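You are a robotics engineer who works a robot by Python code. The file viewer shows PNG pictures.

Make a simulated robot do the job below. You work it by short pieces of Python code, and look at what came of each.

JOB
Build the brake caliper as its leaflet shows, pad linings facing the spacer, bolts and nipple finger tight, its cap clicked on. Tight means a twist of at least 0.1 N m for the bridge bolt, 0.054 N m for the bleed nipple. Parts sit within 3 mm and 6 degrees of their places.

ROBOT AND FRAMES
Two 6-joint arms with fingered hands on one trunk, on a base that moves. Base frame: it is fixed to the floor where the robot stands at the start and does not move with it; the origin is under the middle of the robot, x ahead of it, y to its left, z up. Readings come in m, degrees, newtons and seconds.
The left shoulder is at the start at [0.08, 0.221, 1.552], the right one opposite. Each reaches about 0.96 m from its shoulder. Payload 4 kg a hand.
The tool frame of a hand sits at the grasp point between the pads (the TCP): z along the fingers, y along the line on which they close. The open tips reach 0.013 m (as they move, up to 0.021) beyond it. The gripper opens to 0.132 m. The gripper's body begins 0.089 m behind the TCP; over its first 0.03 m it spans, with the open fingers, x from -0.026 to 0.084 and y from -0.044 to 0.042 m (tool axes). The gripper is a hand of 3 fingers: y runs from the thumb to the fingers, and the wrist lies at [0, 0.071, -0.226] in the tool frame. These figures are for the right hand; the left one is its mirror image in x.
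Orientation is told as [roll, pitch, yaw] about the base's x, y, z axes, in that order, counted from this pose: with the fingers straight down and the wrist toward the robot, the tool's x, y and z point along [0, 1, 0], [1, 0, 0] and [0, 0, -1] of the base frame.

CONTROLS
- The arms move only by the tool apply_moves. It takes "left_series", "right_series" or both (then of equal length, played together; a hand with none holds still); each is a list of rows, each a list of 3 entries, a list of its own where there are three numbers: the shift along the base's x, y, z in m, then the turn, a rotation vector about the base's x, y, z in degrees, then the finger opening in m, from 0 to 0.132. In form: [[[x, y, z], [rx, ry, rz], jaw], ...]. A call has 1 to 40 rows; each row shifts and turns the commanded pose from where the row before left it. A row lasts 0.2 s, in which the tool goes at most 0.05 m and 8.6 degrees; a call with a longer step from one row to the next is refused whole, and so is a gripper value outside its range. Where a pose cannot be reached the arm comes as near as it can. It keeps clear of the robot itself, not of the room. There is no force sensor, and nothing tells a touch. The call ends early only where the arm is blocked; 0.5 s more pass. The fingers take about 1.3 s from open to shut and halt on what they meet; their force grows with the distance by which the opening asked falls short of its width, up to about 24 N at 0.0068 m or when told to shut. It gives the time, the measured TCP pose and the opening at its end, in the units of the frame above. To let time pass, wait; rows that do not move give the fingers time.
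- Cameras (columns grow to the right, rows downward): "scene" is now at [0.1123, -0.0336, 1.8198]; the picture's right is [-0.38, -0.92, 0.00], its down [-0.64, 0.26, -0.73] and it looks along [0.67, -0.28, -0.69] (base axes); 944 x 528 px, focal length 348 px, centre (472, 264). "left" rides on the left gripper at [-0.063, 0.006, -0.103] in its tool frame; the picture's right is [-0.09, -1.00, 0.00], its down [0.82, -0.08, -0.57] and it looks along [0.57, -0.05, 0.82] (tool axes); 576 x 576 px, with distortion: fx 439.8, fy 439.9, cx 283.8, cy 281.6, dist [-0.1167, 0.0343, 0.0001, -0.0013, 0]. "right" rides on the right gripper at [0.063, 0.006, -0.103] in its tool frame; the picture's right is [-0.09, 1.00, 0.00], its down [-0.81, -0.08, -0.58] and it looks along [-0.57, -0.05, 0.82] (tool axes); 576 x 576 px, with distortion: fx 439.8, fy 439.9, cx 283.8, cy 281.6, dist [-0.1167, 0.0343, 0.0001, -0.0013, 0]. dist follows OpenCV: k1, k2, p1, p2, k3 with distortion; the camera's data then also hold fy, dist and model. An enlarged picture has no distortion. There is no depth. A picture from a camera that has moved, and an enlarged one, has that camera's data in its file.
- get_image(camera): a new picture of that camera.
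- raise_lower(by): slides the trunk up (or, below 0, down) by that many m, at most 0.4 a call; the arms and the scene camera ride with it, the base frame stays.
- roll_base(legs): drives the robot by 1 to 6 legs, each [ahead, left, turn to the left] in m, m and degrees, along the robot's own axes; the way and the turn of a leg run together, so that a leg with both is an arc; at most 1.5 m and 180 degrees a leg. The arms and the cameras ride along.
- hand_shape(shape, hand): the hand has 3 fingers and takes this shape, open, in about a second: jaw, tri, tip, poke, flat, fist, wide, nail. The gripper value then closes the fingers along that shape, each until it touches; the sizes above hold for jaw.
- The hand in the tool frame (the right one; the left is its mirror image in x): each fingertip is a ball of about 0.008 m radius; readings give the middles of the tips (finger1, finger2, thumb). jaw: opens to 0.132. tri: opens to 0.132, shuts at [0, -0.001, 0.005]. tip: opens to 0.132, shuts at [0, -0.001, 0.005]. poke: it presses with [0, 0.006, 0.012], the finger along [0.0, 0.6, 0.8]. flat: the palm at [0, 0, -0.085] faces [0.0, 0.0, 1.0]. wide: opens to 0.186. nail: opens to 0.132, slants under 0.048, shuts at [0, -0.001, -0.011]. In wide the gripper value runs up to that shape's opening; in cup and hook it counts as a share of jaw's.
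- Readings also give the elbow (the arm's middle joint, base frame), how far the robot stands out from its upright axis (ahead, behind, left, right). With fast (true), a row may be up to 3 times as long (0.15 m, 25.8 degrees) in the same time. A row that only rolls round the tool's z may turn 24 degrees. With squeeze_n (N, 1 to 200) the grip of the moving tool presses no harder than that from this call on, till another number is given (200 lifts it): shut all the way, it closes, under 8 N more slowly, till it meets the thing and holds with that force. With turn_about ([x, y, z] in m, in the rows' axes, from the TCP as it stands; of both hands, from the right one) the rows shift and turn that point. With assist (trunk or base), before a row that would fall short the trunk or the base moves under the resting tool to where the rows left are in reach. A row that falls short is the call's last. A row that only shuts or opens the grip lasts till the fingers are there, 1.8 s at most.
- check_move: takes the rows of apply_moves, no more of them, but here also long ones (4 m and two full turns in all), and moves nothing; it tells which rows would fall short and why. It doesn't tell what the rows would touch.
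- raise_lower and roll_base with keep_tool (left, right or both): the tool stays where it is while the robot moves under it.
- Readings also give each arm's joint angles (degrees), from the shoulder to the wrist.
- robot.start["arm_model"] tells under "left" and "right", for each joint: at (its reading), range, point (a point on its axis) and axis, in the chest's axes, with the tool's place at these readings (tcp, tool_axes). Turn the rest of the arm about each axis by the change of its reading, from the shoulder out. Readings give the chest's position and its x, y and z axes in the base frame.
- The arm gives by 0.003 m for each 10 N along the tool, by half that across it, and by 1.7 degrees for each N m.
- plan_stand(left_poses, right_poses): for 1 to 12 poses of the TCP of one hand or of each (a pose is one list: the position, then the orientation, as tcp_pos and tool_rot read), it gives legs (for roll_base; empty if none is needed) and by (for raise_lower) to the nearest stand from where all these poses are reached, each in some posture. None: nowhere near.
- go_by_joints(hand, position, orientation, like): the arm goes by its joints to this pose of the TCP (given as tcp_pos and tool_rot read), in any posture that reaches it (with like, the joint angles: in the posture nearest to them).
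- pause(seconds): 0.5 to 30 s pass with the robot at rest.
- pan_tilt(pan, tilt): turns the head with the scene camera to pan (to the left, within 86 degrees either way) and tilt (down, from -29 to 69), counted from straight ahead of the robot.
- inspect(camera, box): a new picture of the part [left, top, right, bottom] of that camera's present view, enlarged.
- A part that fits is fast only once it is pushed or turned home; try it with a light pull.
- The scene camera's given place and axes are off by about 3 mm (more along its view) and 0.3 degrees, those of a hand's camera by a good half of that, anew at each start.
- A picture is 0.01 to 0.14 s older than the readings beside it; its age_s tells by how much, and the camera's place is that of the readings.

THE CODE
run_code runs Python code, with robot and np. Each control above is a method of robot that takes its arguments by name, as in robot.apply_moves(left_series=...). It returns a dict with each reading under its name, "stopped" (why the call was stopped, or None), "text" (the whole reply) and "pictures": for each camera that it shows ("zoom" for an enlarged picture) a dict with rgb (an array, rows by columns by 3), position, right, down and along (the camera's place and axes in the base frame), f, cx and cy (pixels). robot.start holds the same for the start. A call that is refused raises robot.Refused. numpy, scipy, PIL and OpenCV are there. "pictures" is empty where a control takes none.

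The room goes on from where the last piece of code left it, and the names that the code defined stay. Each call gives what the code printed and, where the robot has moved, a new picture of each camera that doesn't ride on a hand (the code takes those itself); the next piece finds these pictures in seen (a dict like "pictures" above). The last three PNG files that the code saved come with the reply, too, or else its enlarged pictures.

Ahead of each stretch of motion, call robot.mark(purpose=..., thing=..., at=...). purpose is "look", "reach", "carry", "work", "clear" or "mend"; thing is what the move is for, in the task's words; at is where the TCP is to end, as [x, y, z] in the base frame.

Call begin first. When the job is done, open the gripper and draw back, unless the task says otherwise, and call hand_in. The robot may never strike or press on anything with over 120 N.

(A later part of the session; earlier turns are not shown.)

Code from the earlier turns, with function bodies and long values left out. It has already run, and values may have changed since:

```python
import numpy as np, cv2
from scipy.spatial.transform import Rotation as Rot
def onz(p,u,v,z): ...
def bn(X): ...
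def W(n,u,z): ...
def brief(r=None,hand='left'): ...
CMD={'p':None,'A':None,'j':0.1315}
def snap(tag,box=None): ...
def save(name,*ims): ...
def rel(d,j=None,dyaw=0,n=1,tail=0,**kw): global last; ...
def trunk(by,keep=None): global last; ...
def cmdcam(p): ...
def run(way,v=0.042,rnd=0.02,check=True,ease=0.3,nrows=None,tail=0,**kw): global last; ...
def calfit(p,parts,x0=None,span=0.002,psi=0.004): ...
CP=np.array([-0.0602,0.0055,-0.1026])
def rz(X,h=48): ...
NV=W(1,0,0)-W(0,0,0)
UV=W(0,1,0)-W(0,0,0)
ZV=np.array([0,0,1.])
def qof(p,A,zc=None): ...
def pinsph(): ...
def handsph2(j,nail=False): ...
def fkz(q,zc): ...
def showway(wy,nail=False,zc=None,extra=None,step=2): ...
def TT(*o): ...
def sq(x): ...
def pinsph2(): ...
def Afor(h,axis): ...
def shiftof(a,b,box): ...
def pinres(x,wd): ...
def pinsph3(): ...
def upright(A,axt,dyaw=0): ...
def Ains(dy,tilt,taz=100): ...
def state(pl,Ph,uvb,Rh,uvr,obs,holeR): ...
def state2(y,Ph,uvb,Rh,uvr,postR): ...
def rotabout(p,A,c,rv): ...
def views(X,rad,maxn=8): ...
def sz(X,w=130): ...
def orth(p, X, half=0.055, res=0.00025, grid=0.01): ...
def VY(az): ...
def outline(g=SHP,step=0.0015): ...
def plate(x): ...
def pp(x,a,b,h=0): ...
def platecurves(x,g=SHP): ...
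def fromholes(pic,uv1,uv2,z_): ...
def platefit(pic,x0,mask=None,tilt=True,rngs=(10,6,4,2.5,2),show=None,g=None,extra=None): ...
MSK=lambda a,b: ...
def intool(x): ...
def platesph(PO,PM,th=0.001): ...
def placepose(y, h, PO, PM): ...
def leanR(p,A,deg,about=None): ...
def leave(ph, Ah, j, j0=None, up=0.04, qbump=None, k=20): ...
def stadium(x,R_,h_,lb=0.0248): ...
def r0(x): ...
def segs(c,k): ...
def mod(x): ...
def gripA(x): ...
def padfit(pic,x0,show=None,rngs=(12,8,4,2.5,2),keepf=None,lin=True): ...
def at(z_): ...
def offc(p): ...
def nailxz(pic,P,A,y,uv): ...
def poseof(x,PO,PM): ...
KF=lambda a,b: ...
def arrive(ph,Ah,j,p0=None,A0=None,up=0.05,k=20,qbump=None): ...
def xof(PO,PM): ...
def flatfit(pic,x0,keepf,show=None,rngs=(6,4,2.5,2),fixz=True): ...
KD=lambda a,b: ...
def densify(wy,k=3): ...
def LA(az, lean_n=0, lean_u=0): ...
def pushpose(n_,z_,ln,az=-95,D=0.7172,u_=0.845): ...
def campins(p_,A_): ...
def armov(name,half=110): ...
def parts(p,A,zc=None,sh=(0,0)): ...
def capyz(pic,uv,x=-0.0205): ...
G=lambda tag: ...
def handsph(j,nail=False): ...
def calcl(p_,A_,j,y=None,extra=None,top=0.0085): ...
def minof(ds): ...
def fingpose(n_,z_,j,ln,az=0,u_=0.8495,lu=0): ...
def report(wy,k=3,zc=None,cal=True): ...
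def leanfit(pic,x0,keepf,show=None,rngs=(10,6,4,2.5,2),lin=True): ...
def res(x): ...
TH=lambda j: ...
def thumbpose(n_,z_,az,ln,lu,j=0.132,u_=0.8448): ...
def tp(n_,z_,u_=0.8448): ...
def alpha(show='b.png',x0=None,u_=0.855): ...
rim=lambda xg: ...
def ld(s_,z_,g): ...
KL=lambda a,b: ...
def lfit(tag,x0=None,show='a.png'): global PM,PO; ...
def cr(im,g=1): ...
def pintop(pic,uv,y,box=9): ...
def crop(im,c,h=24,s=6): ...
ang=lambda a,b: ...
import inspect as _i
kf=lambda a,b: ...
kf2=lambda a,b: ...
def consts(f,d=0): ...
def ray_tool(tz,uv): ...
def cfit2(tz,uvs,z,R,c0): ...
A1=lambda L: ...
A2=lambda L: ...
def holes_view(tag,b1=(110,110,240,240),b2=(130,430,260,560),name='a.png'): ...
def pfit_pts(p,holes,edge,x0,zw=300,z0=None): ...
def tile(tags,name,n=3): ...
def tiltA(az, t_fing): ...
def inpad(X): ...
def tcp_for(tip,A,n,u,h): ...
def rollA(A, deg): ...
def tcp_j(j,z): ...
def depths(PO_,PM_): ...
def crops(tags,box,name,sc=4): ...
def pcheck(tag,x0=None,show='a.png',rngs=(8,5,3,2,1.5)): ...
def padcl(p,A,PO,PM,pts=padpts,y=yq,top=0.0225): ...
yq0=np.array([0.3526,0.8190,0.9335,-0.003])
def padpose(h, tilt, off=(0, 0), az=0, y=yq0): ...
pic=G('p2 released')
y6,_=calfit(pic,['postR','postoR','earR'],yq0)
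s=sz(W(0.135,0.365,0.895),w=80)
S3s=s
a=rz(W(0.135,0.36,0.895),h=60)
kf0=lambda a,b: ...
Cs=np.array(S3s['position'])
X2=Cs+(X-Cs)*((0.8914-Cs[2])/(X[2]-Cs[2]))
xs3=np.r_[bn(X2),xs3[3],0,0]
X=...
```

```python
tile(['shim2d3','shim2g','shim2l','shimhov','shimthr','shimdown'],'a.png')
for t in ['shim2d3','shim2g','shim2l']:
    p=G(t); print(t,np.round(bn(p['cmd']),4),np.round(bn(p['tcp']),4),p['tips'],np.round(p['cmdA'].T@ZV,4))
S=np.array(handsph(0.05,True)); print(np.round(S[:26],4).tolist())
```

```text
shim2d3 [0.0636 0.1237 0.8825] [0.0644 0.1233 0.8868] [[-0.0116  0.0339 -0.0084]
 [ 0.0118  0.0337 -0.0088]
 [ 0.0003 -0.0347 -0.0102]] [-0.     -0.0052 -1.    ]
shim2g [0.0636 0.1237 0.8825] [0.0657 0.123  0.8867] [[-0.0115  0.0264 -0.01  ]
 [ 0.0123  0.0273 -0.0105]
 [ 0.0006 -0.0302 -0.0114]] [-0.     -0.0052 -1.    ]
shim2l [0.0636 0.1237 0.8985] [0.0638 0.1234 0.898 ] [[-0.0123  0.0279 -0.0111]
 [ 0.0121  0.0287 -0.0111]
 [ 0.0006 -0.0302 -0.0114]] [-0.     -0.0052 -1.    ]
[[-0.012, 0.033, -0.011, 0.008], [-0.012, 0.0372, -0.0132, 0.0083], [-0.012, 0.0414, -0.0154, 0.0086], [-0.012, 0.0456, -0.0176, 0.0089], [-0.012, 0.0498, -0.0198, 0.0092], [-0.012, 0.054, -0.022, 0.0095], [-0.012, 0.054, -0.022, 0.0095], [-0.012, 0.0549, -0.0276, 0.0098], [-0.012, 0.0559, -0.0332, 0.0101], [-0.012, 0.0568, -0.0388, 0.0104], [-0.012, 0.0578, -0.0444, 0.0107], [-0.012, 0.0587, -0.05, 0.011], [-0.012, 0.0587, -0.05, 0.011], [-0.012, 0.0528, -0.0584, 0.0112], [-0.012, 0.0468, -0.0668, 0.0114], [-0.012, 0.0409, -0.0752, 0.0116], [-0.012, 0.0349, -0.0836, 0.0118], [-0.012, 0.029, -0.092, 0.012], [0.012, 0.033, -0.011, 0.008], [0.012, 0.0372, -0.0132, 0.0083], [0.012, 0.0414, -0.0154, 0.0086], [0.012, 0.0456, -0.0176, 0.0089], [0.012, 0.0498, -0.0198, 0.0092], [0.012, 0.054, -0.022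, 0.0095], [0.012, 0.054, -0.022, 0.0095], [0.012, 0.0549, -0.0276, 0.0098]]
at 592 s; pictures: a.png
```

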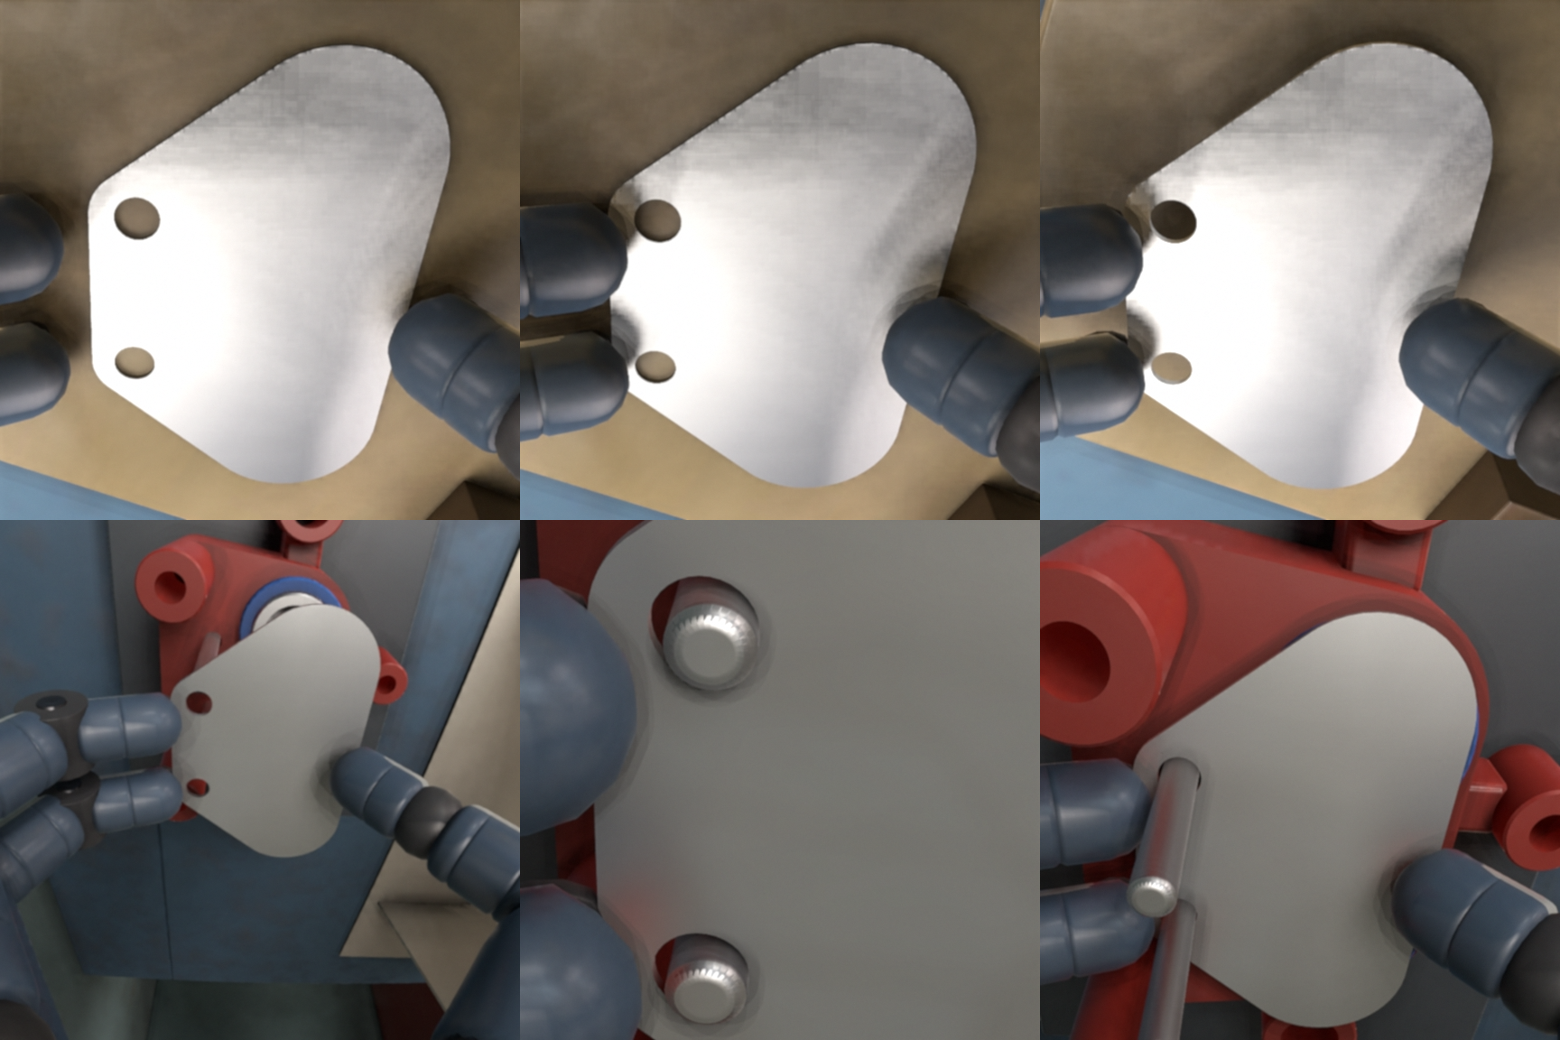

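```python
def boxcl(p,A,j,nail,c,half,top):
    S=np.array(handsph(j,nail)); X=p+(A@S[:,:3].T).T; B=np.array([bn(x) for x in X])
    d=np.c_[np.maximum(np.abs(B[:,0]-c[0])-half[0],0),np.maximum(np.abs(B[:,1]-c[1])-half[1],0),np.maximum(B[:,2]-top,0)]
    r=np.linalg.norm(d,axis=1)-S[:,3]; i=r.argmin(); return r[i],np.round(S[i],3)
xsh=np.array([0.1326,0.3714,0.8914,-84.4,0,0])
for b in (0.016,0.018,0.020):
    for j in (0.05,0.04):
        g=bn(pp(xsh,0.0073,b)); print(b,j,boxcl(W(g[0],g[1],0.8868),LA(95.6),j,True,(0.1364,0.3202),(0.0092,0.0092),0.910))
S=np.array(handsph(0.05,True)); print(np.round(S[36:50],4).tolist())
```

```text
0.016 0.05 (np.float64(-0.0010339225610085778), array([ 0.   , -0.037, -0.013,  0.008]))
0.016 0.04 (np.float64(-0.0014116491234635068), array([ 0.   , -0.036, -0.015,  0.009]))
0.018 0.05 (np.float64(0.0009565322389550757), array([ 0.   , -0.037, -0.013,  0.008]))
0.018 0.04 (np.float64(0.0005822922347682325), array([ 0.   , -0.036, -0.015,  0.009]))
0.02 0.05 (np.float64(0.002946987038918868), array([ 0.   , -0.037, -0.013,  0.008]))
0.02 0.04 (np.float64(0.0025783985009109403), array([ 0.   , -0.036, -0.015,  0.009]))
[[0.0, -0.033, -0.011, 0.008], [0.0, -0.0372, -0.013, 0.0083], [0.0, -0.0414, -0.015, 0.0086], [0.0, -0.0456, -0.017, 0.0089], [0.0, -0.0498, -0.019, 0.0092], [0.0, -0.054, -0.021, 0.0095], [0.0, -0.054, -0.021, 0.0095], [0.0, -0.0565, -0.0264, 0.01], [0.0, -0.0591, -0.0318, 0.0105], [0.0, -0.0616, -0.0372, 0.011], [0.0, -0.0642, -0.0426, 0.0115], [0.0, -0.0667, -0.048, 0.012], [0.0, -0.0667, -0.048, 0.012], [0.0, -0.0598, -0.0568, 0.0124]]
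at 592 s; pictures: none, as the robot has not moved
```

```python
trunk(0.0395,'right')
b0=bn(CMD['p']); print(b0)
hsh=W(0.157,0.367,0.945); Ash=tiltA(95.6,-0.3)
w17=[(W(0.366,0.808,1.004),LA(30),0.07),(W(0.366,0.775,0.998),LA(70),0.09),(W(0.345,0.62,0.99),LA(88),0.11),(W(0.24,0.44,0.97),LA(95),0.13),(hsh,Ash,0.132)]
report([(CMD['p'],CMD['A'],0.058)]+w17,k=3,zc=1.583)
print(minof([calcl(p,A,j) for p,A,j in densify([(CMD['p'],CMD['A'],0.058)]+w17[:3],3)]))
```

```text
t 592.8 stopped None | tcp [0.37   0.8128 1.0122] rot [-0.2, 2.6, -41.0] open 0.0575 tips [[-0.0115, 0.0367, 0.0052], [0.0124, 0.0366, 0.0049], [-0.0008, -0.0378, 0.0042]] q [85.9, 50.7, 0.0, 21.7, -18.5, -110.9, -26.9] chest z 1.5843 {}
   err mm [ 0.3 -0.9 -0.3] [-0.837, 0.003]
[0.3697 0.8137 1.0125]
q6 [112, 112, 112, 112, 114, 115, 116, 115, 113, 113, 110, 104, 100, 94, 86, 82, 77, 72]
D [717, 717, 717, 717, 716, 713, 708, 699, 688, 659, 632, 609, 572, 543, 522, 513, 506, 502]
fore [123, 123, 123, 122, 116, 105, 92, 77, 62, 40, 26, 28, 47, 82, 127, 144, 166, 192]
{'house': 0.0514, 'stack': 0.0429, 'pins': 0.0111, 'posts': 0.0184, 'boss': 0.0727, 'ears': 0.0542, 'base': 0.0782, 'rib': 0.1032, 'board': -0.0694, 'wall': 0.0142}
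{'house': 0.0514, 'stack': 0.0429, 'pins': 0.0111, 'posts': 0.0184, 'boss': 0.0727, 'ears': 0.0542, 'base': 0.0782, 'rib': 0.1032, 'board': 0.093, 'wall': 0.0142}
at 593 s; pictures: scene
```

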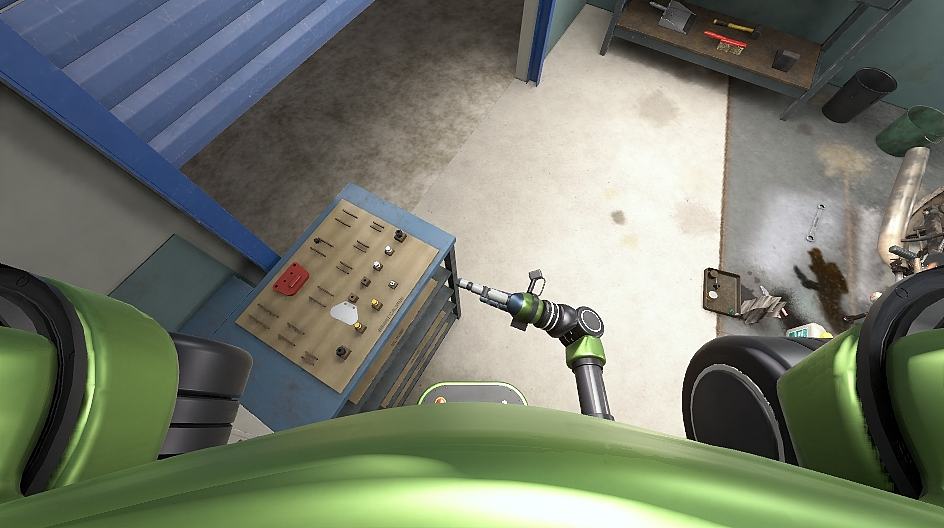

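```python
w17=[(W(0.364,0.814,0.998),LA(30),0.07),(W(0.366,0.80,0.995),LA(72),0.09),(W(0.365,0.70,1.0),LA(90),0.10),(W(0.345,0.60,0.995),LA(92),0.11),(W(0.24,0.44,0.97),LA(95),0.13),(hsh,Ash,0.132)]
dd=densify([(CMD['p'],CMD['A'],0.058)]+w17,3); rs=[parts(p,A,zc=1.584) for p,A,j in dd]
print([None if r is None else int(r['q6']) for r in rs]); print([None if r is None else int(r['D']*1000) for r in rs]); print([None if r is None else int(r['fore']*1000) for r in rs])
if all(r is not None and r['q6']<114.3 for r in rs):
    robot.mark(purpose='reach',thing='second shim',at=[float(v) for v in W(0.157,0.367,0.886)])
    if run(w17,v=0.045,tail=0):
        last=robot.hand_shape(shape='nail',hand='left'); CMD['j']=0.132; brief()
        snap('s3 hov'); pic=G('s3 hov'); save('b.png',pic['rgb'])
```

```text
[111, 111, 111, 110, 110, 111, 112, 112, 110, 111, 109, 106, 105, 104, 102, 98, 93, 86, 82, 77, 72]
[717, 717, 717, 719, 719, 718, 715, 709, 700, 679, 660, 641, 625, 611, 598, 567, 541, 523, 513, 507, 502]
[125, 125, 125, 128, 124, 112, 102, 87, 72, 54, 42, 34, 28, 29, 37, 56, 88, 128, 150, 173, 198]
t 599.8 stopped None | tcp [0.1564 0.3654 0.9462] rot [-0.1, -0.1, 54.9] open 0.1302 tips [[-0.0123, 0.074, 0.0053], [0.0122, 0.0738, 0.005], [-0.0003, -0.0751, 0.0044]] q [39.3, -14.4, 0.0, 103.9, 37.1, -73.1, 110.3] chest z 1.5852 {}
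   err mm (n,u,z) [-0.6 -1.6  1.2] rows 28
t 600.7 stopped None | tcp [0.156  0.3657 0.9462] rot [-0.1, 0.0, 55.0] open 0.1302 tips [[-0.0123, 0.074, 0.0053], [0.0122, 0.0738, 0.005], [-0.0003, -0.0751, 0.0044]] q [39.3, -14.4, 0.0, 103.9, 37.0, -73.0, 110.4] chest z 1.5852 {}
at 601 s; pictures: scene, b.png
```

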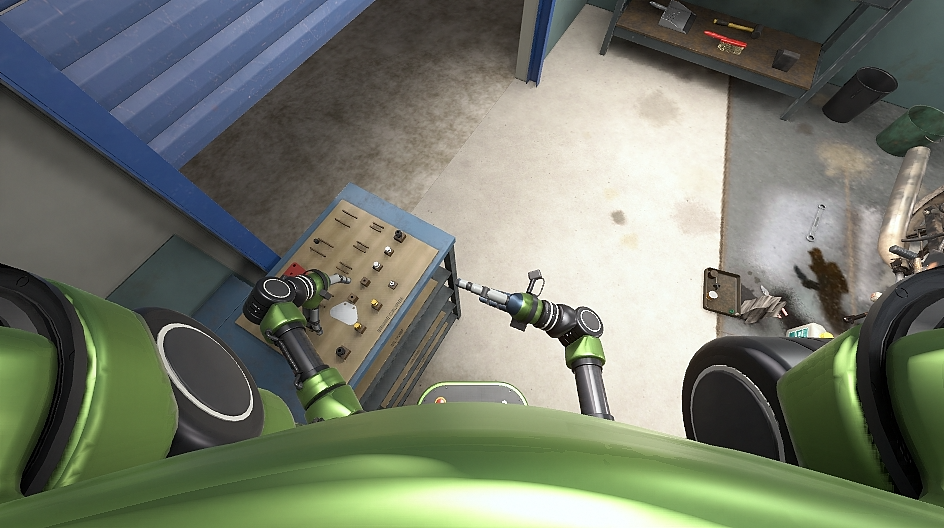

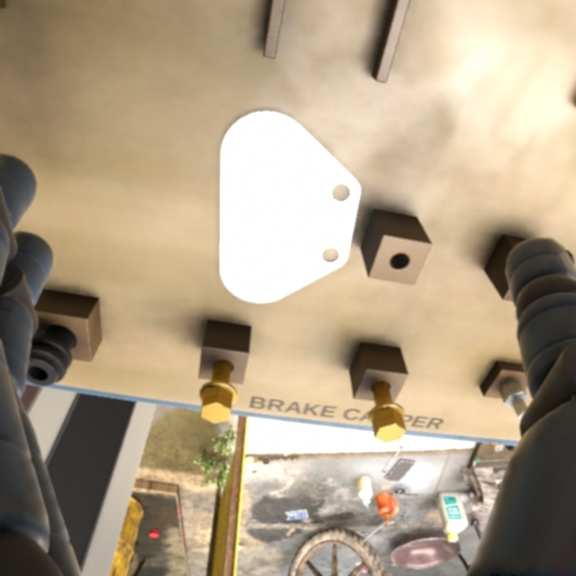

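```python
xs3=flatfit(pic,[0.137,0.372,0.8914,-84.4],kf0,show='a.png',rngs=(12,8,4,2.5),fixz=False); print(np.round(xs3,4))
xs3f=flatfit(pic,[0.137,0.372,0.8914,-84.4],kf0,show=None,rngs=(12,8,4,2.5),fixz=True); print(np.round(xs3f,4))
snap('s3 z',[320,170,450,300]); pz_=cmdcam(G('s3 z')); save('b.png',G('s3 z')['rgb'])
snap('s3 gp',[170,290,450,570])
```

```text
fit med px 0.22, inliers 215/243
[  0.1376   0.3723   0.8933 -84.0781   0.       0.    ]
  fit med px 0.82, inliers 161/243
[  0.1369   0.3719   0.8914 -84.5643   0.       0.    ]
at 601 s; pictures: a.png, b.png
```

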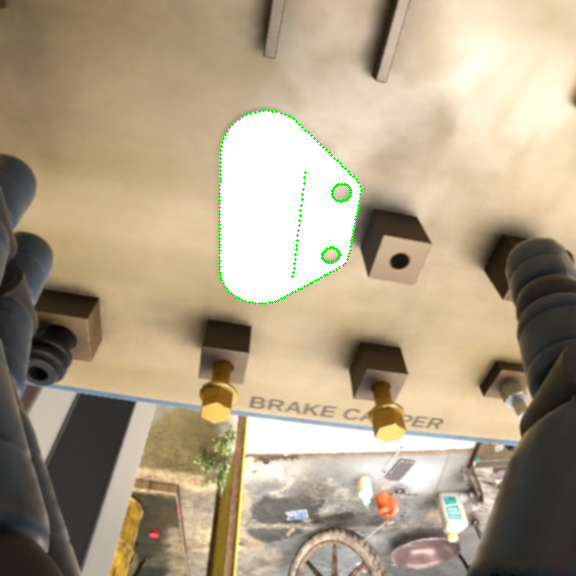

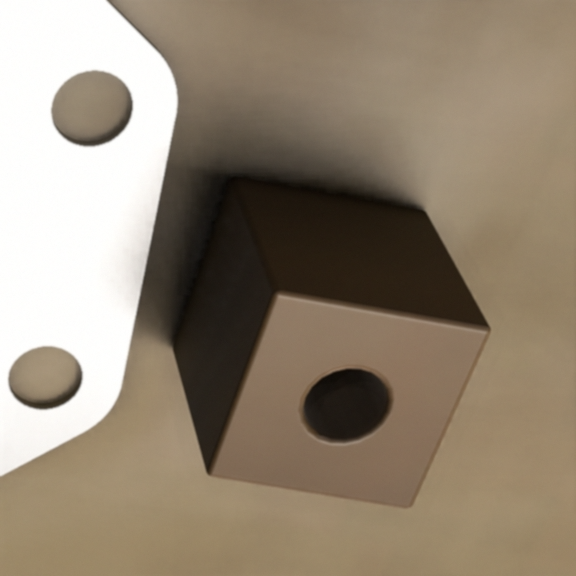

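```python
O,M=plate(xs3)
for uv in [(230,178),(425,208),(174,346)]: print(np.round(inpad(onz(pz_,*uv,0.8923)),4))
PO_,PM_=intool(xs3); PO_=CP+(PO_-CP)*(1+0.0021/(PO_[2]-CP[2])); xw=xof(PO_,PM_); print(np.round(xw,4))
g=bn(pp(xw,0.0073,0.0190)); Ag=tiltA(xw[3]+180,-0.3); pg=W(g[0],g[1],0.8825); print(g)
run([(W(g[0],g[1],0.922),Ag,0.07),(W(g[0],g[1],0.909),Ag,0.051),(W(g[0],g[1],0.8955),Ag,0.051)],v=0.014,rnd=0.004,tail=2)
snap('s3 low'); pic=G('s3 low')
xs3=flatfit(pic,xs3[:4],kf0,show='a.png',rngs=(8,4,2.5),fixz=False); print(np.round(xs3,4))
PO_,PM_=intool(xs3); PO_=CP+(PO_-CP)*1.02; print(PO_); print(depths(PO_,PM_))
snap('s3 low z',[310,200,490,380]); save('b.png',G('s3 low z')['rgb'])
```

```text
[ 0.0425  0.0078 -0.001 ]
[ 0.0608  0.0064 -0.001 ]
[ 0.0407 -0.0099 -0.001 ]
origin [0.0188 0.0074 0.0517] holes [ 0.0047 -0.0214  0.0518] [ 0.0325 -0.0216  0.0518] normal [ 0.    -0.005 -1.   ] a [-0.006 -1.     0.005]
[  0.1365   0.3722   0.8912 -84.0781   0.       0.    ]
[0.1562 0.3669 0.8912]
t 602.6 stopped None | tcp [0.1563 0.3659 0.8959] rot [0.0, 0.0, 55.0] open 0.0454 tips [[-0.0119, 0.0302, -0.0072], [0.0121, 0.031, -0.0071], [0.0008, -0.0302, -0.0101]] q [39.2, -13.0, 0.0, 94.2, 38.9, -66.4, 105.1] chest z 1.5852 {}
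   err mm (n,u,z) [ 0.2 -0.9  0.4] rows 7
  fit med px 0.01, inliers 205/243
[  0.1365   0.3729   0.8924 -84.1329   0.       0.    ]
origin [0.019  0.0081 0.003 ] holes [ 0.0051 -0.0208  0.0032] [ 0.0329 -0.0208  0.0032] normal [ 0.    -0.005 -1.   ] a [ 0.001 -1.     0.005]
[0.0205 0.0081 0.0052]
[[-22.2  32.4  12.2]
 [-23.    8.4  12.1]
 [ 38.2  19.8  15.5]]
at 603 s; pictures: scene, a.png, b.png
```

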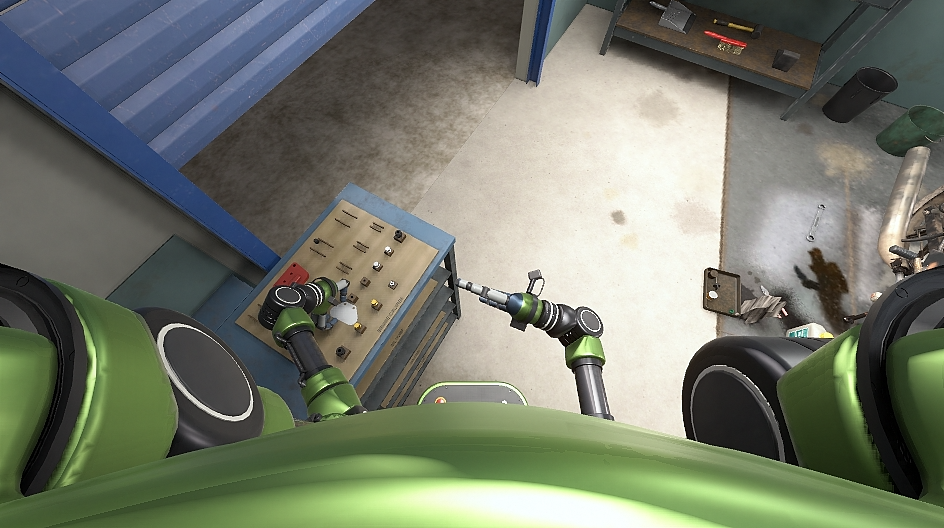

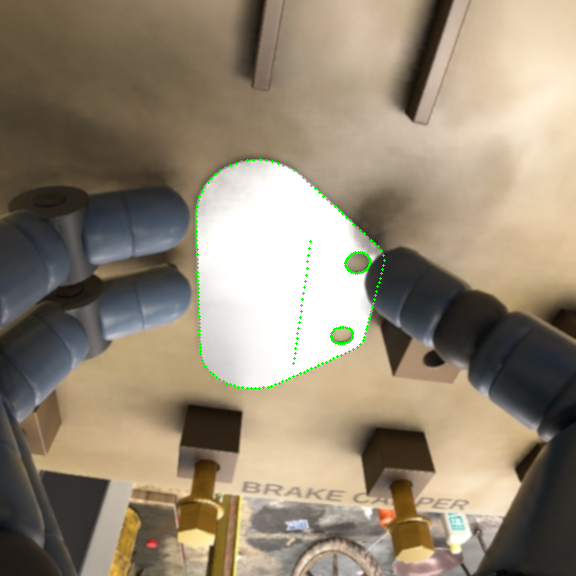

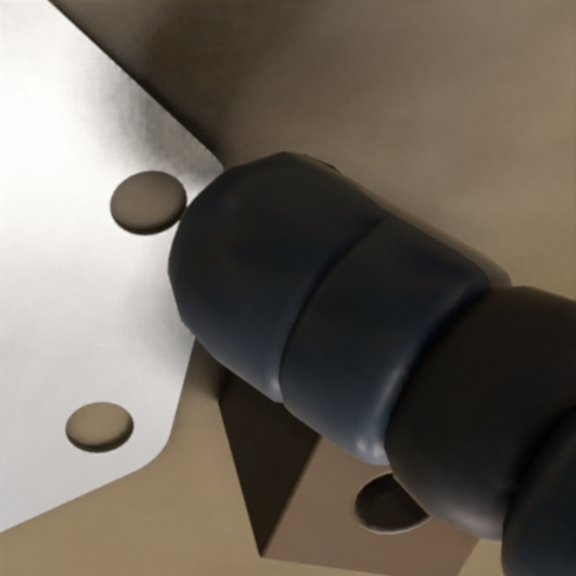

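```python
rel([-0.0014,0.0,-0.004],j=0.054,n=1,tail=0)
rel([0,0,-0.009],n=3,tail=1)
snap('s3 down')
rel([0,0,0],j=0.0,n=1,tail=1,squeeze_n=6)
snap('s3 pinch'); pic=G('s3 pinch')
x=flatfit(pic,xs3[:4],kf0,show='b.png',rngs=(10,6,4,2.5),fixz=False); print(np.round(x,4))
save('a.png',G('s3 down')['rgb'])
PO_,PM_=intool(x); PO_=CP+(PO_-CP)*1.02; print(PO_); print(depths(PO_,PM_))
```

```text
t 603.3 stopped None | tcp [0.1553 0.3666 0.8934] rot [-0.1, 0.0, 55.0] open 0.0542 tips [[-0.0124, 0.0353, -0.0067], [0.0117, 0.0356, -0.0071], [0.0001, -0.0356, -0.008]] q [39.1, -13.1, 0.0, 93.7, 39.0, -65.8, 104.7] chest z 1.5852 {}
   err mm [ 0.5 -0.3  1.9]
t 604.3 stopped None | tcp [0.1545 0.3661 0.8888] rot [-0.2, 0.5, 54.9] open 0.0529 tips [[-0.0124, 0.0353, -0.0067], [0.0125, 0.0339, -0.0078], [0.0001, -0.0356, -0.008]] q [39.4, -12.9, 0.0, 92.8, 39.9, -65.3, 103.5] chest z 1.5864 {}
   err mm [-0.3 -0.8  6.3]
t 605.4 stopped None | tcp [0.1549 0.3653 0.8865] rot [-0.1, 0.3, 55.0] open 0.0392 tips [[-0.0122, 0.0268, -0.01], [0.0123, 0.026, -0.0108], [0.0, -0.0312, -0.0117]] q [39.3, -12.8, 0.0, 92.3, 39.9, -65.0, 103.4] chest z 1.5839 {}
   err mm [ 0.1 -1.5  4. ]
  fit med px 0.02, inliers 176/243
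[  0.1369   0.3712   0.8887 -85.1693   0.       0.    ]
origin [ 0.0174  0.0062 -0.0063] holes [ 0.004  -0.023  -0.0061] [ 0.0318 -0.0225 -0.0061] normal [ 0.    -0.005 -1.   ] a [ 0.019 -1.     0.005]
[ 0.0189  0.0062 -0.0044]
[[-21.2  30.7   5.5]
 [-20.    6.2   6.3]
 [ 37.   19.6   7.5]]
at 605 s; pictures: scene, b.png, a.png
```

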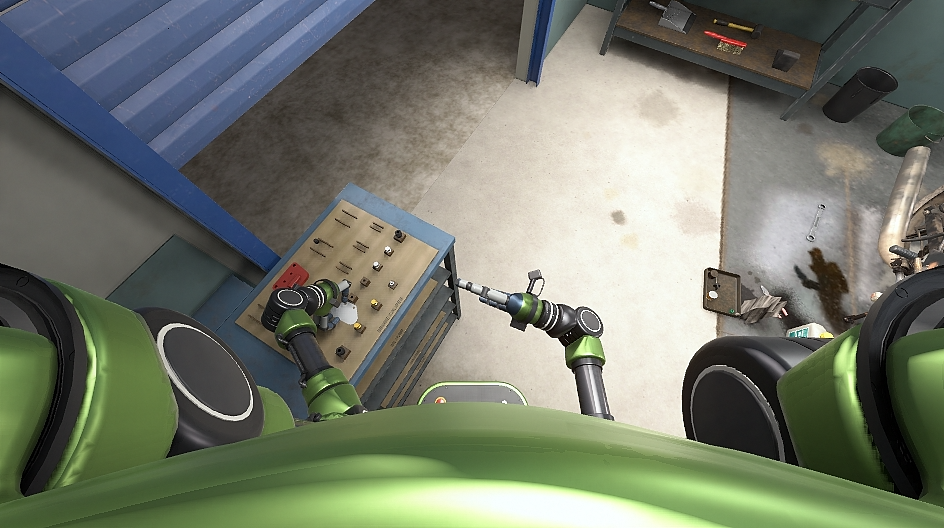

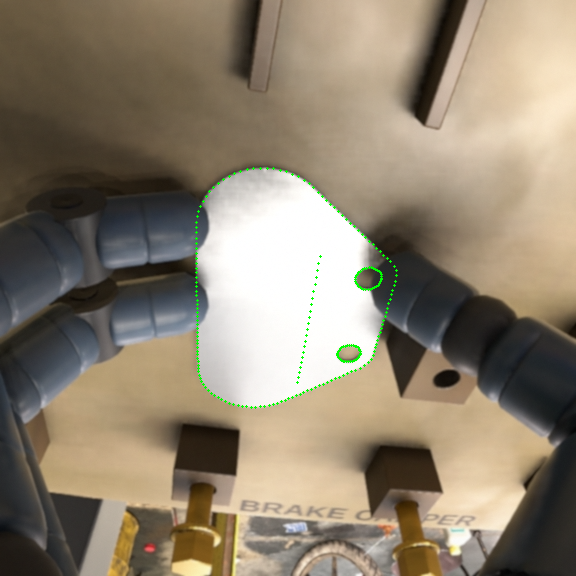

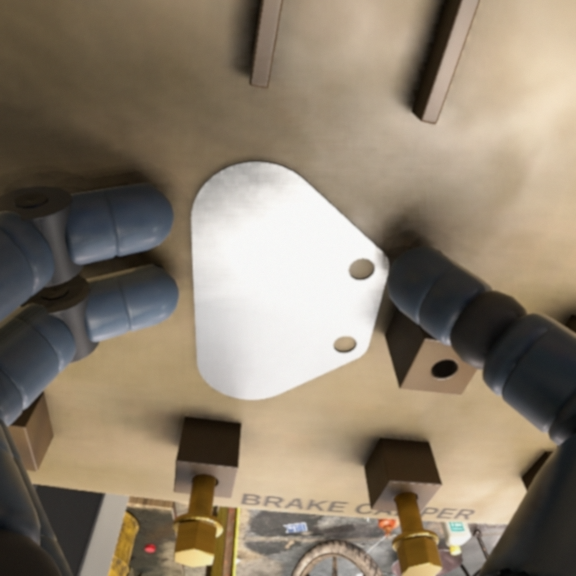

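```python
PO,PM=PO_,PM_
def shimpose(n,u,az,z):
    p,A=poseof(np.array([n,u,0.89,az,0,0]),PO,PM); p[2]=z; return p,A
p1_,A1_=shimpose(0.141,0.396,-91,0.8852); p2_,A2_=shimpose(0.164,0.425,-110,0.8852)
robot.mark(purpose='carry',thing='second shim',at=[float(v) for v in p2_])
b0=bn(CMD['p'])
run([(W(b0[0]+0.0005,b0[1]+0.004,0.8852),CMD['A'],0.0),(p1_,A1_,0.0),(p2_,A2_,0.0)],v=0.016,rnd=0.012,tail=0)
snap('s3 moved'); pic=G('s3 moved')
x=flatfit(pic,[0.164,0.425,0.892,-110],kf0,show='a.png',rngs=(10,6,4,2.5),fixz=False); print(np.round(x,4)); xs3=x
```

```text
t 608.4 stopped None | tcp [0.1792 0.4118 0.8869] rot [-0.3, 0.1, 30.5] open 0.0405 tips [[-0.0122, 0.0268, -0.01], [0.0123, 0.026, -0.0108], [0.0, -0.0312, -0.0117]] q [49.7, -6.7, 0.0, 86.8, 39.6, -87.8, 76.8] chest z 1.5841 {}
   err mm (n,u,z) [-0.6 -1.2  1.7] rows 13
  fit med px 0.05, inliers 176/243
[   0.1655    0.4248    0.8916 -109.79      0.        0.    ]
at 608 s; pictures: scene, a.png
```

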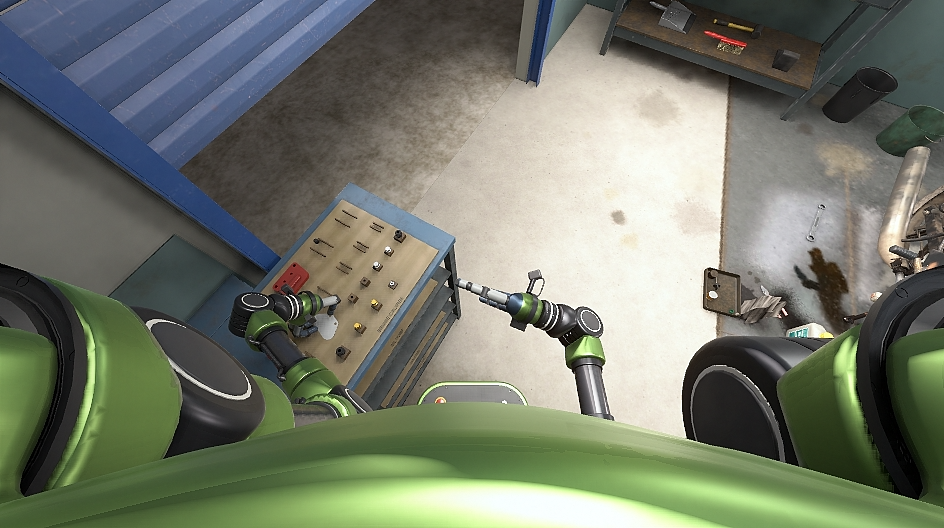

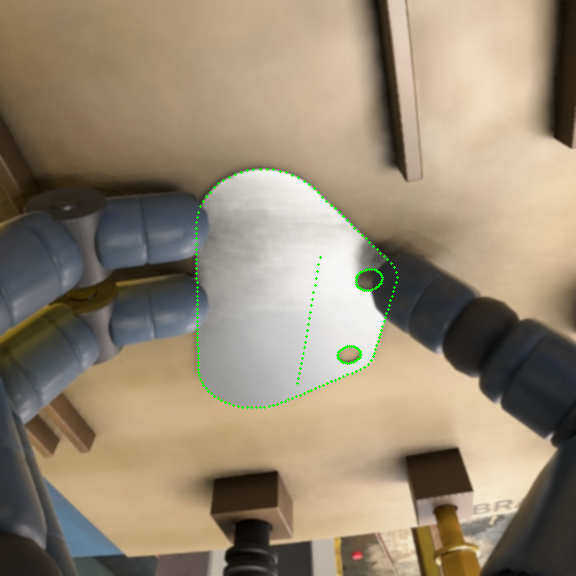

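```python
def leanA(az,lean,laz):
    # wrist leans by `lean` degrees toward azimuth laz
    ax=np.cross(ZV,np.cos(np.radians(laz))*NV+np.sin(np.radians(laz))*UV)
    return Rot.from_rotvec(np.radians(lean)*ax).as_matrix()@LA(az)
def fitlean(p,az,laz,qmax=110,zc=1.584):
    for ln in np.arange(0,40,1.0):
        r=parts(p,leanA(az,ln,laz),zc=zc)
        if r is not None and r['q6']<=qmax: return ln
xw=np.array([0.1648,0.4245,0.8912,-109.8,0,0])
g=bn(pp(xw,0.0122,0)); Ag=tiltA(-109.8,-0.3); print(g,parts(W(g[0],g[1],0.8865),Ag))
b0=bn(CMD['p']); w18=[(W(b0[0],b0[1],0.905),CMD['A'],0.054)]
for az,z,f in [(50,0.918,0.15),(25,0.925,0.3),(0,0.928,0.45),(-25,0.928,0.6),(-50,0.926,0.75),(-75,0.921,0.9),(-95,0.915,1.0)]:
    c=b0[:2]*(1-f)+g[:2]*f; p=W(c[0],c[1],z); ln=fitlean(p,az,-35); print(az,ln); w18.append((p,leanA(az,ln,-35),0.054))
w18+=[(W(g[0],g[1],0.907),Ag,0.054),(W(g[0],g[1],0.8965),Ag,0.054)]
dd=densify(w18,3); print([int(parts(p,A,zc=1.584)['q6']) for p,A,j in dd])
def lowest(p,A,j,nail): 
    S=np.array(handsph(j,nail)); return ((p+(A@S[:,:3].T).T)[:,2]-S[:,3]).min()-0.8904
print([round(lowest(p,A,j,True),3) for p,A,j in dd])
for nm,c,hf,top in [('gp',(0.0702,0.3786),(0.011,0.011),0.9345),('bush',(0.0714,0.453),(0.013,0.013),0.928),('blk',(0.139,0.322),(0.01,0.01),0.911)]:
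    print(nm,round(min(boxcl(p,A,j,True,c,hf,top)[0] for p,A,j in dd),3))
```

```text
[0.1607 0.413  0.8912] {'fore': np.float64(0.24333267131522987), 'wr': np.float64(0.2831869218915705), 'hand': np.float64(0.22960633350063195), 'q6': np.float64(93.64327246739103), 'D': np.float64(0.5712202037124408)}
50 0.0
25 None
Traceback (most recent call last):
  File "code426", line 13, in <module>
    c=b0[:2]*(1-f)+g[:2]*f; p=W(c[0],c[1],z); ln=fitlean(p,az,-35); print(az,ln); w18.append((p,leanA(az,ln,-35),0.054))
                                                                                                ~~~~~^^^^^^^^^^^
  File "code426", line 4, in leanA
    return Rot.from_rotvec(np.radians(lean)*ax).as_matrix()@LA(az)
                           ~~~~~~~~~~^^^^^^
TypeError: loop of ufunc does not support argument 0 of type NoneType which has no callable radians method
at 608 s; pictures: none, as the robot has not moved
```

```python
w18=[(W(b0[0],b0[1],0.905),CMD['A'],0.054)]
for az,z,f in [(50,0.918,0.15),(25,0.925,0.3),(0,0.928,0.45),(-25,0.928,0.6),(-50,0.926,0.75),(-75,0.921,0.9),(-95,0.915,1.0)]:
    c=b0[:2]*(1-f)+g[:2]*f; p=W(c[0],c[1],z); ln=fitlean(p,az,150); print(az,ln); w18.append((p,leanA(az,ln or 0,150),0.054))
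w18+=[(W(g[0],g[1],0.907),Ag,0.054),(W(g[0],g[1],0.8965),Ag,0.054)]
dd=densify(w18,3); print([int(parts(p,A,zc=1.584)['q6']) for p,A,j in dd])
def lowest(p,A,j,nail): 
    S=np.array(handsph(j,nail)); return ((p+(A@S[:,:3].T).T)[:,2]-S[:,3]).min()-0.8904
print([round(float(lowest(p,A,j,True)),3) for p,A,j in dd])
for nm,c,hf,top in [('gp',(0.0702,0.3786),(0.011,0.011),0.9345),('bush',(0.0714,0.453),(0.013,0.013),0.928),('blk',(0.139,0.322),(0.01,0.01),0.911)]:
    print(nm,round(min(boxcl(p,A,j,True,c,hf,top)[0] for p,A,j in dd),3))
```

```text
50 0.0
25 10.0
0 18.0
-25 20.0
-50 16.0
-75 7.0
-95 0.0
[88, 89, 90, 94, 99, 103, 106, 107, 109, 109, 110, 109, 109, 109, 108, 109, 110, 109, 110, 110, 109, 108, 107, 105, 102, 99, 96, 95, 95, 95]
[0.004, 0.011, 0.017, 0.022, 0.026, 0.031, 0.032, 0.033, 0.034, 0.033, 0.032, 0.031, 0.03, 0.029, 0.028, 0.028, 0.029, 0.029, 0.03, 0.03, 0.031, 0.03, 0.029, 0.028, 0.025, 0.022, 0.019, 0.016, 0.012, 0.009]
gp 0.021
bush 0.012
blk 0.016
at 608 s; pictures: none, as the robot has not moved
```

```python
robot.mark(purpose='reach',thing='second shim',at=[float(v) for v in W(g[0],g[1],0.886)])
rel([0,0,0.001],j=0.054,n=1,tail=0)
run(w18,v=0.04,rnd=0.008,tail=2)
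snap('s3 low2'); pic=G('s3 low2')
xs3=flatfit(pic,[0.165,0.4245,0.8925,-109.8],kf0,show='a.png',rngs=(12,8,4,2.5),fixz=False); print(np.round(xs3,4))
PO_,PM_=intool(xs3); PO_=CP+(PO_-CP)*1.02; print(PO_); print(depths(PO_,PM_))
```

```text
t 609.1 stopped None | tcp [0.1799 0.4124 0.8881] rot [-0.3, 0.1, 30.4] open 0.0464 tips [[-0.0128, 0.0288, -0.01], [0.0121, 0.0295, -0.0093], [-0.0003, -0.0324, -0.0098]] q [49.9, -6.7, 0.0, 87.1, 39.6, -88.2, 76.8] chest z 1.5859 {}
   err mm [ 0.  -0.6  1.9]
t 617.1 stopped None | tcp [0.1608 0.4122 0.8973] rot [-0.2, 0.3, -150.6] open 0.054 tips [[-0.0118, 0.0357, -0.0065], [0.0126, 0.0354, -0.006], [0.0006, -0.0352, -0.0078]] q [22.9, -7.9, 0.0, 89.9, -38.1, -94.8, -71.9] chest z 1.585 {}
   err mm (n,u,z) [ 0.2 -0.8  0.8] rows 39
  fit med px 0.01, inliers 221/243
[   0.1634    0.4238    0.8918 -109.7232    0.        0.    ]
origin [-0.0011 -0.011   0.0048] holes [0.0129 0.0179 0.0046] [-0.0149  0.0179  0.0046] normal [ 0.    -0.005 -1.   ] a [ 0.001  1.    -0.005]
[ 0.0001 -0.0113  0.0069]
[[ 47.1 -12.   13.2]
 [ 46.8  12.4  12.7]
 [-23.8   0.5  14.9]]
at 617 s; pictures: scene, a.png
```

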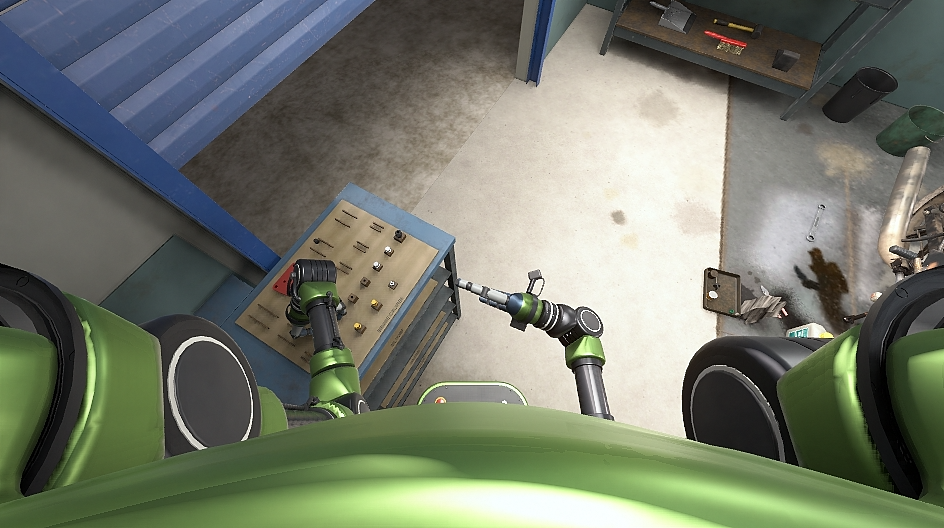

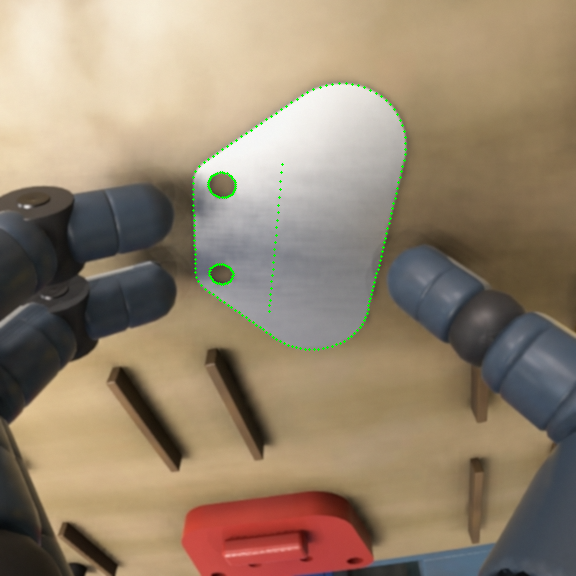

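```python
rel([-0.0003,-0.0008,-0.0143],n=4,tail=1)
rel([0,0,0],j=0.0,n=1,tail=1,squeeze_n=6)
if last['left_opening']>0.036:
    robot.mark(purpose='carry',thing='second shim',at=[float(v) for v in W(0.364,0.818,0.96)])
    rel([0,0,0.018],n=3,tail=0)
snap('s3 lifted'); pic=G('s3 lifted')
x=platefit(pic,np.array([xs3[0],xs3[1],0.906,xs3[3],0,0]),show='a.png',rngs=(12,8,4,2.5,1.5)); print(np.round(x,4))
PO,PM=intool(x); PO=CP+(PO-CP)*1.02; print(PO); print(depths(PO,PM))
```

```text
t 618.3 stopped None | tcp [0.1607 0.4121 0.8897] rot [0.1, 0.3, -150.6] open 0.0531 tips [[-0.0118, 0.0357, -0.0065], [0.0122, 0.0353, -0.0069], [0.0001, -0.0361, -0.0092]] q [22.8, -7.4, 0.0, 87.8, -38.2, -93.6, -70.7] chest z 1.5858 {}
   err mm [ 0.3 -0.1  7.5]
t 619.3 stopped None | tcp [0.1617 0.412  0.886 ] rot [-0.2, 0.5, -150.5] open 0.0393 tips [[-0.0125, 0.0259, -0.0104], [0.0122, 0.0264, -0.0102], [0.0001, -0.031, -0.0123]] q [22.6, -7.3, 0.0, 87.2, -38.4, -93.5, -70.3] chest z 1.5851 {}
   err mm [ 1.3 -0.2  3.8]
t 620.4 stopped None | tcp [0.1603 0.4119 0.9003] rot [-0.3, 0.1, -150.7] open 0.0412 tips [[-0.012, 0.0272, -0.0111], [0.0123, 0.0272, -0.0114], [0.0, -0.0303, -0.0117]] q [22.7, -8.0, 0.0, 90.4, -38.1, -95.4, -72.0] chest z 1.5859 {}
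   err mm [-0.  -0.3  0.1]
  fit med px 0.20, inliers 176/221
[   0.1636    0.4246    0.9071 -110.524    -0.2798   -0.6082]
origin [-0.0012 -0.0128 -0.0069] holes [ 0.0124  0.0163 -0.0073] [-0.0154  0.0159 -0.0074] normal [ 0.005 -0.016 -1.   ] a [-0.013  1.    -0.016]
[ 0.     -0.0132 -0.005 ]
[[ 40.6 -11.5   5.4]
 [ 40.3  12.8   5.9]
 [-17.   -0.3   7. ]]
at 620 s; pictures: scene, a.png
```

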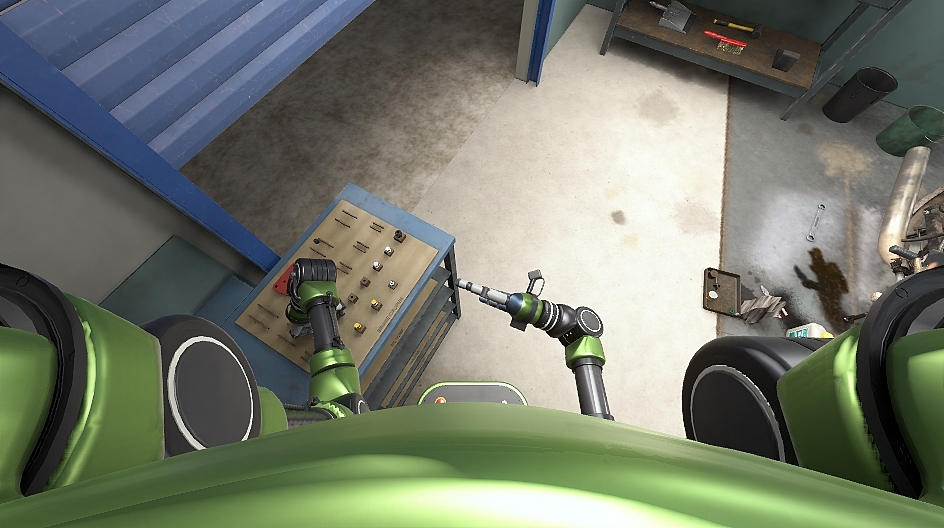

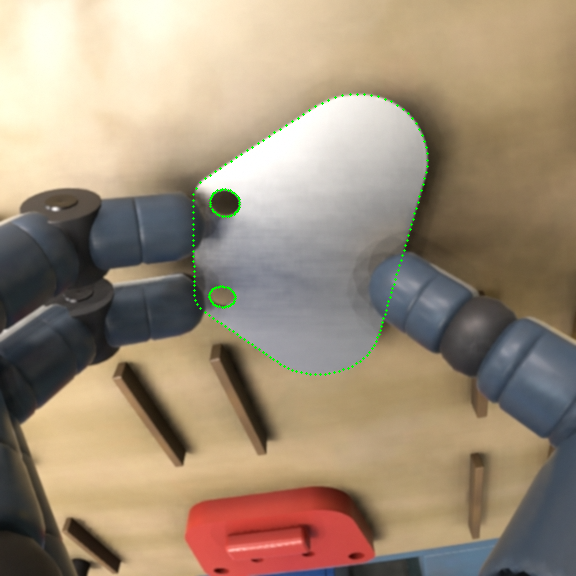

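```python
pinoff=(0.0006,-0.0020)
for h in (0.06,0.066,0.072,0.078):
    p,A=padpose(h,0.9,pinoff); r=parts(p,A,zc=1.585); print(h,np.round(bn(p),4),None if r is None else (round(r['q6'],1),round(r['D'],3)))
ph,Ah=padpose(0.070,0.9,pinoff)
b0=bn(CMD['p'])
w19=[(W(b0[0]+0.008,b0[1]+0.008,0.925),CMD['A'],0.0),(W(0.24,0.52,0.955),LA(-98),0.0),(W(0.318,0.625,0.98),LA(-76),0.0),(W(0.361,0.755,0.997),LA(-42),0.0),(W(0.365,0.802,0.999),LA(-15),0.0),(ph,Ah,0.0)]
report([(p,A,0.04) for p,A,j in w19],k=3,zc=1.585)
```

```text
0.06 [0.3664 0.8171 0.9881] (np.float64(104.0), np.float64(0.72))
0.066 [0.3664 0.8171 0.9941] (np.float64(108.0), np.float64(0.717))
0.072 [0.3664 0.8171 1.0001] (np.float64(110.4), np.float64(0.714))
0.078 [0.3664 0.8171 1.0061] (np.float64(112.4), np.float64(0.711))
q6 [96, 97, 97, 96, 96, 95, 97, 98, 100, 103, 105, 107, 109, 110, 111, 111, 110, 109]
D [554, 548, 541, 537, 537, 540, 553, 569, 590, 610, 635, 662, 675, 687, 699, 705, 710, 715]
fore [226, 223, 220, 188, 158, 130, 109, 97, 94, 70, 53, 52, 57, 67, 81, 89, 98, 108]
{'house': 0.054, 'stack': 0.0459, 'pins': 0.0128, 'posts': 0.0214, 'boss': 0.064, 'ears': 0.0554, 'base': 0.0775, 'rib': 0.0999, 'board': -0.0709, 'wall': 0.0276}
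at 620 s; pictures: none, as the robot has not moved
```

```python
ph,Ah=padpose(0.073,0.9,pinoff); w19[-1]=(ph,Ah,0.0)
run(w19,v=0.032,tail=1)
if last['left_opening']>0.035:
    PO,PM=pcheck('s3 cal hov')
    y7_,_=calfit(G('s3 cal hov'),['postR','postoR','earR','nip'],yq0); print(np.round(y7_,4))
    xw=xof(PO,PM)
    for s in (1,-1): print('hole rel yq0',np.round(bn(pp(xw,0.0289,s*0.0139,0))-yq0[:3],4),'rel fit',np.round(bn(pp(xw,0.0289,s*0.0139,0))-y7_[:3],4))
    snap('s3 hz',[170,130,290,250]); save('b.png',G('s3 hz')['rgb'])
```

```text
t 627.5 stopped None | tcp [0.3673 0.8177 1.0009] rot [0.2, -0.2, -40.1] open 0.0003 tips [[-0.0114, 0.0029, -0.0115], [0.0125, 0.0025, -0.0108], [0.0001, -0.0044, -0.0133]] q [86.8, 46.6, 0.0, 28.1, -17.7, -110.3, -27.2] chest z 1.585 {}
   err mm (n,u,z) [ 0.9  0.5 -0.2] rows 32
at 628 s; pictures: scene
```

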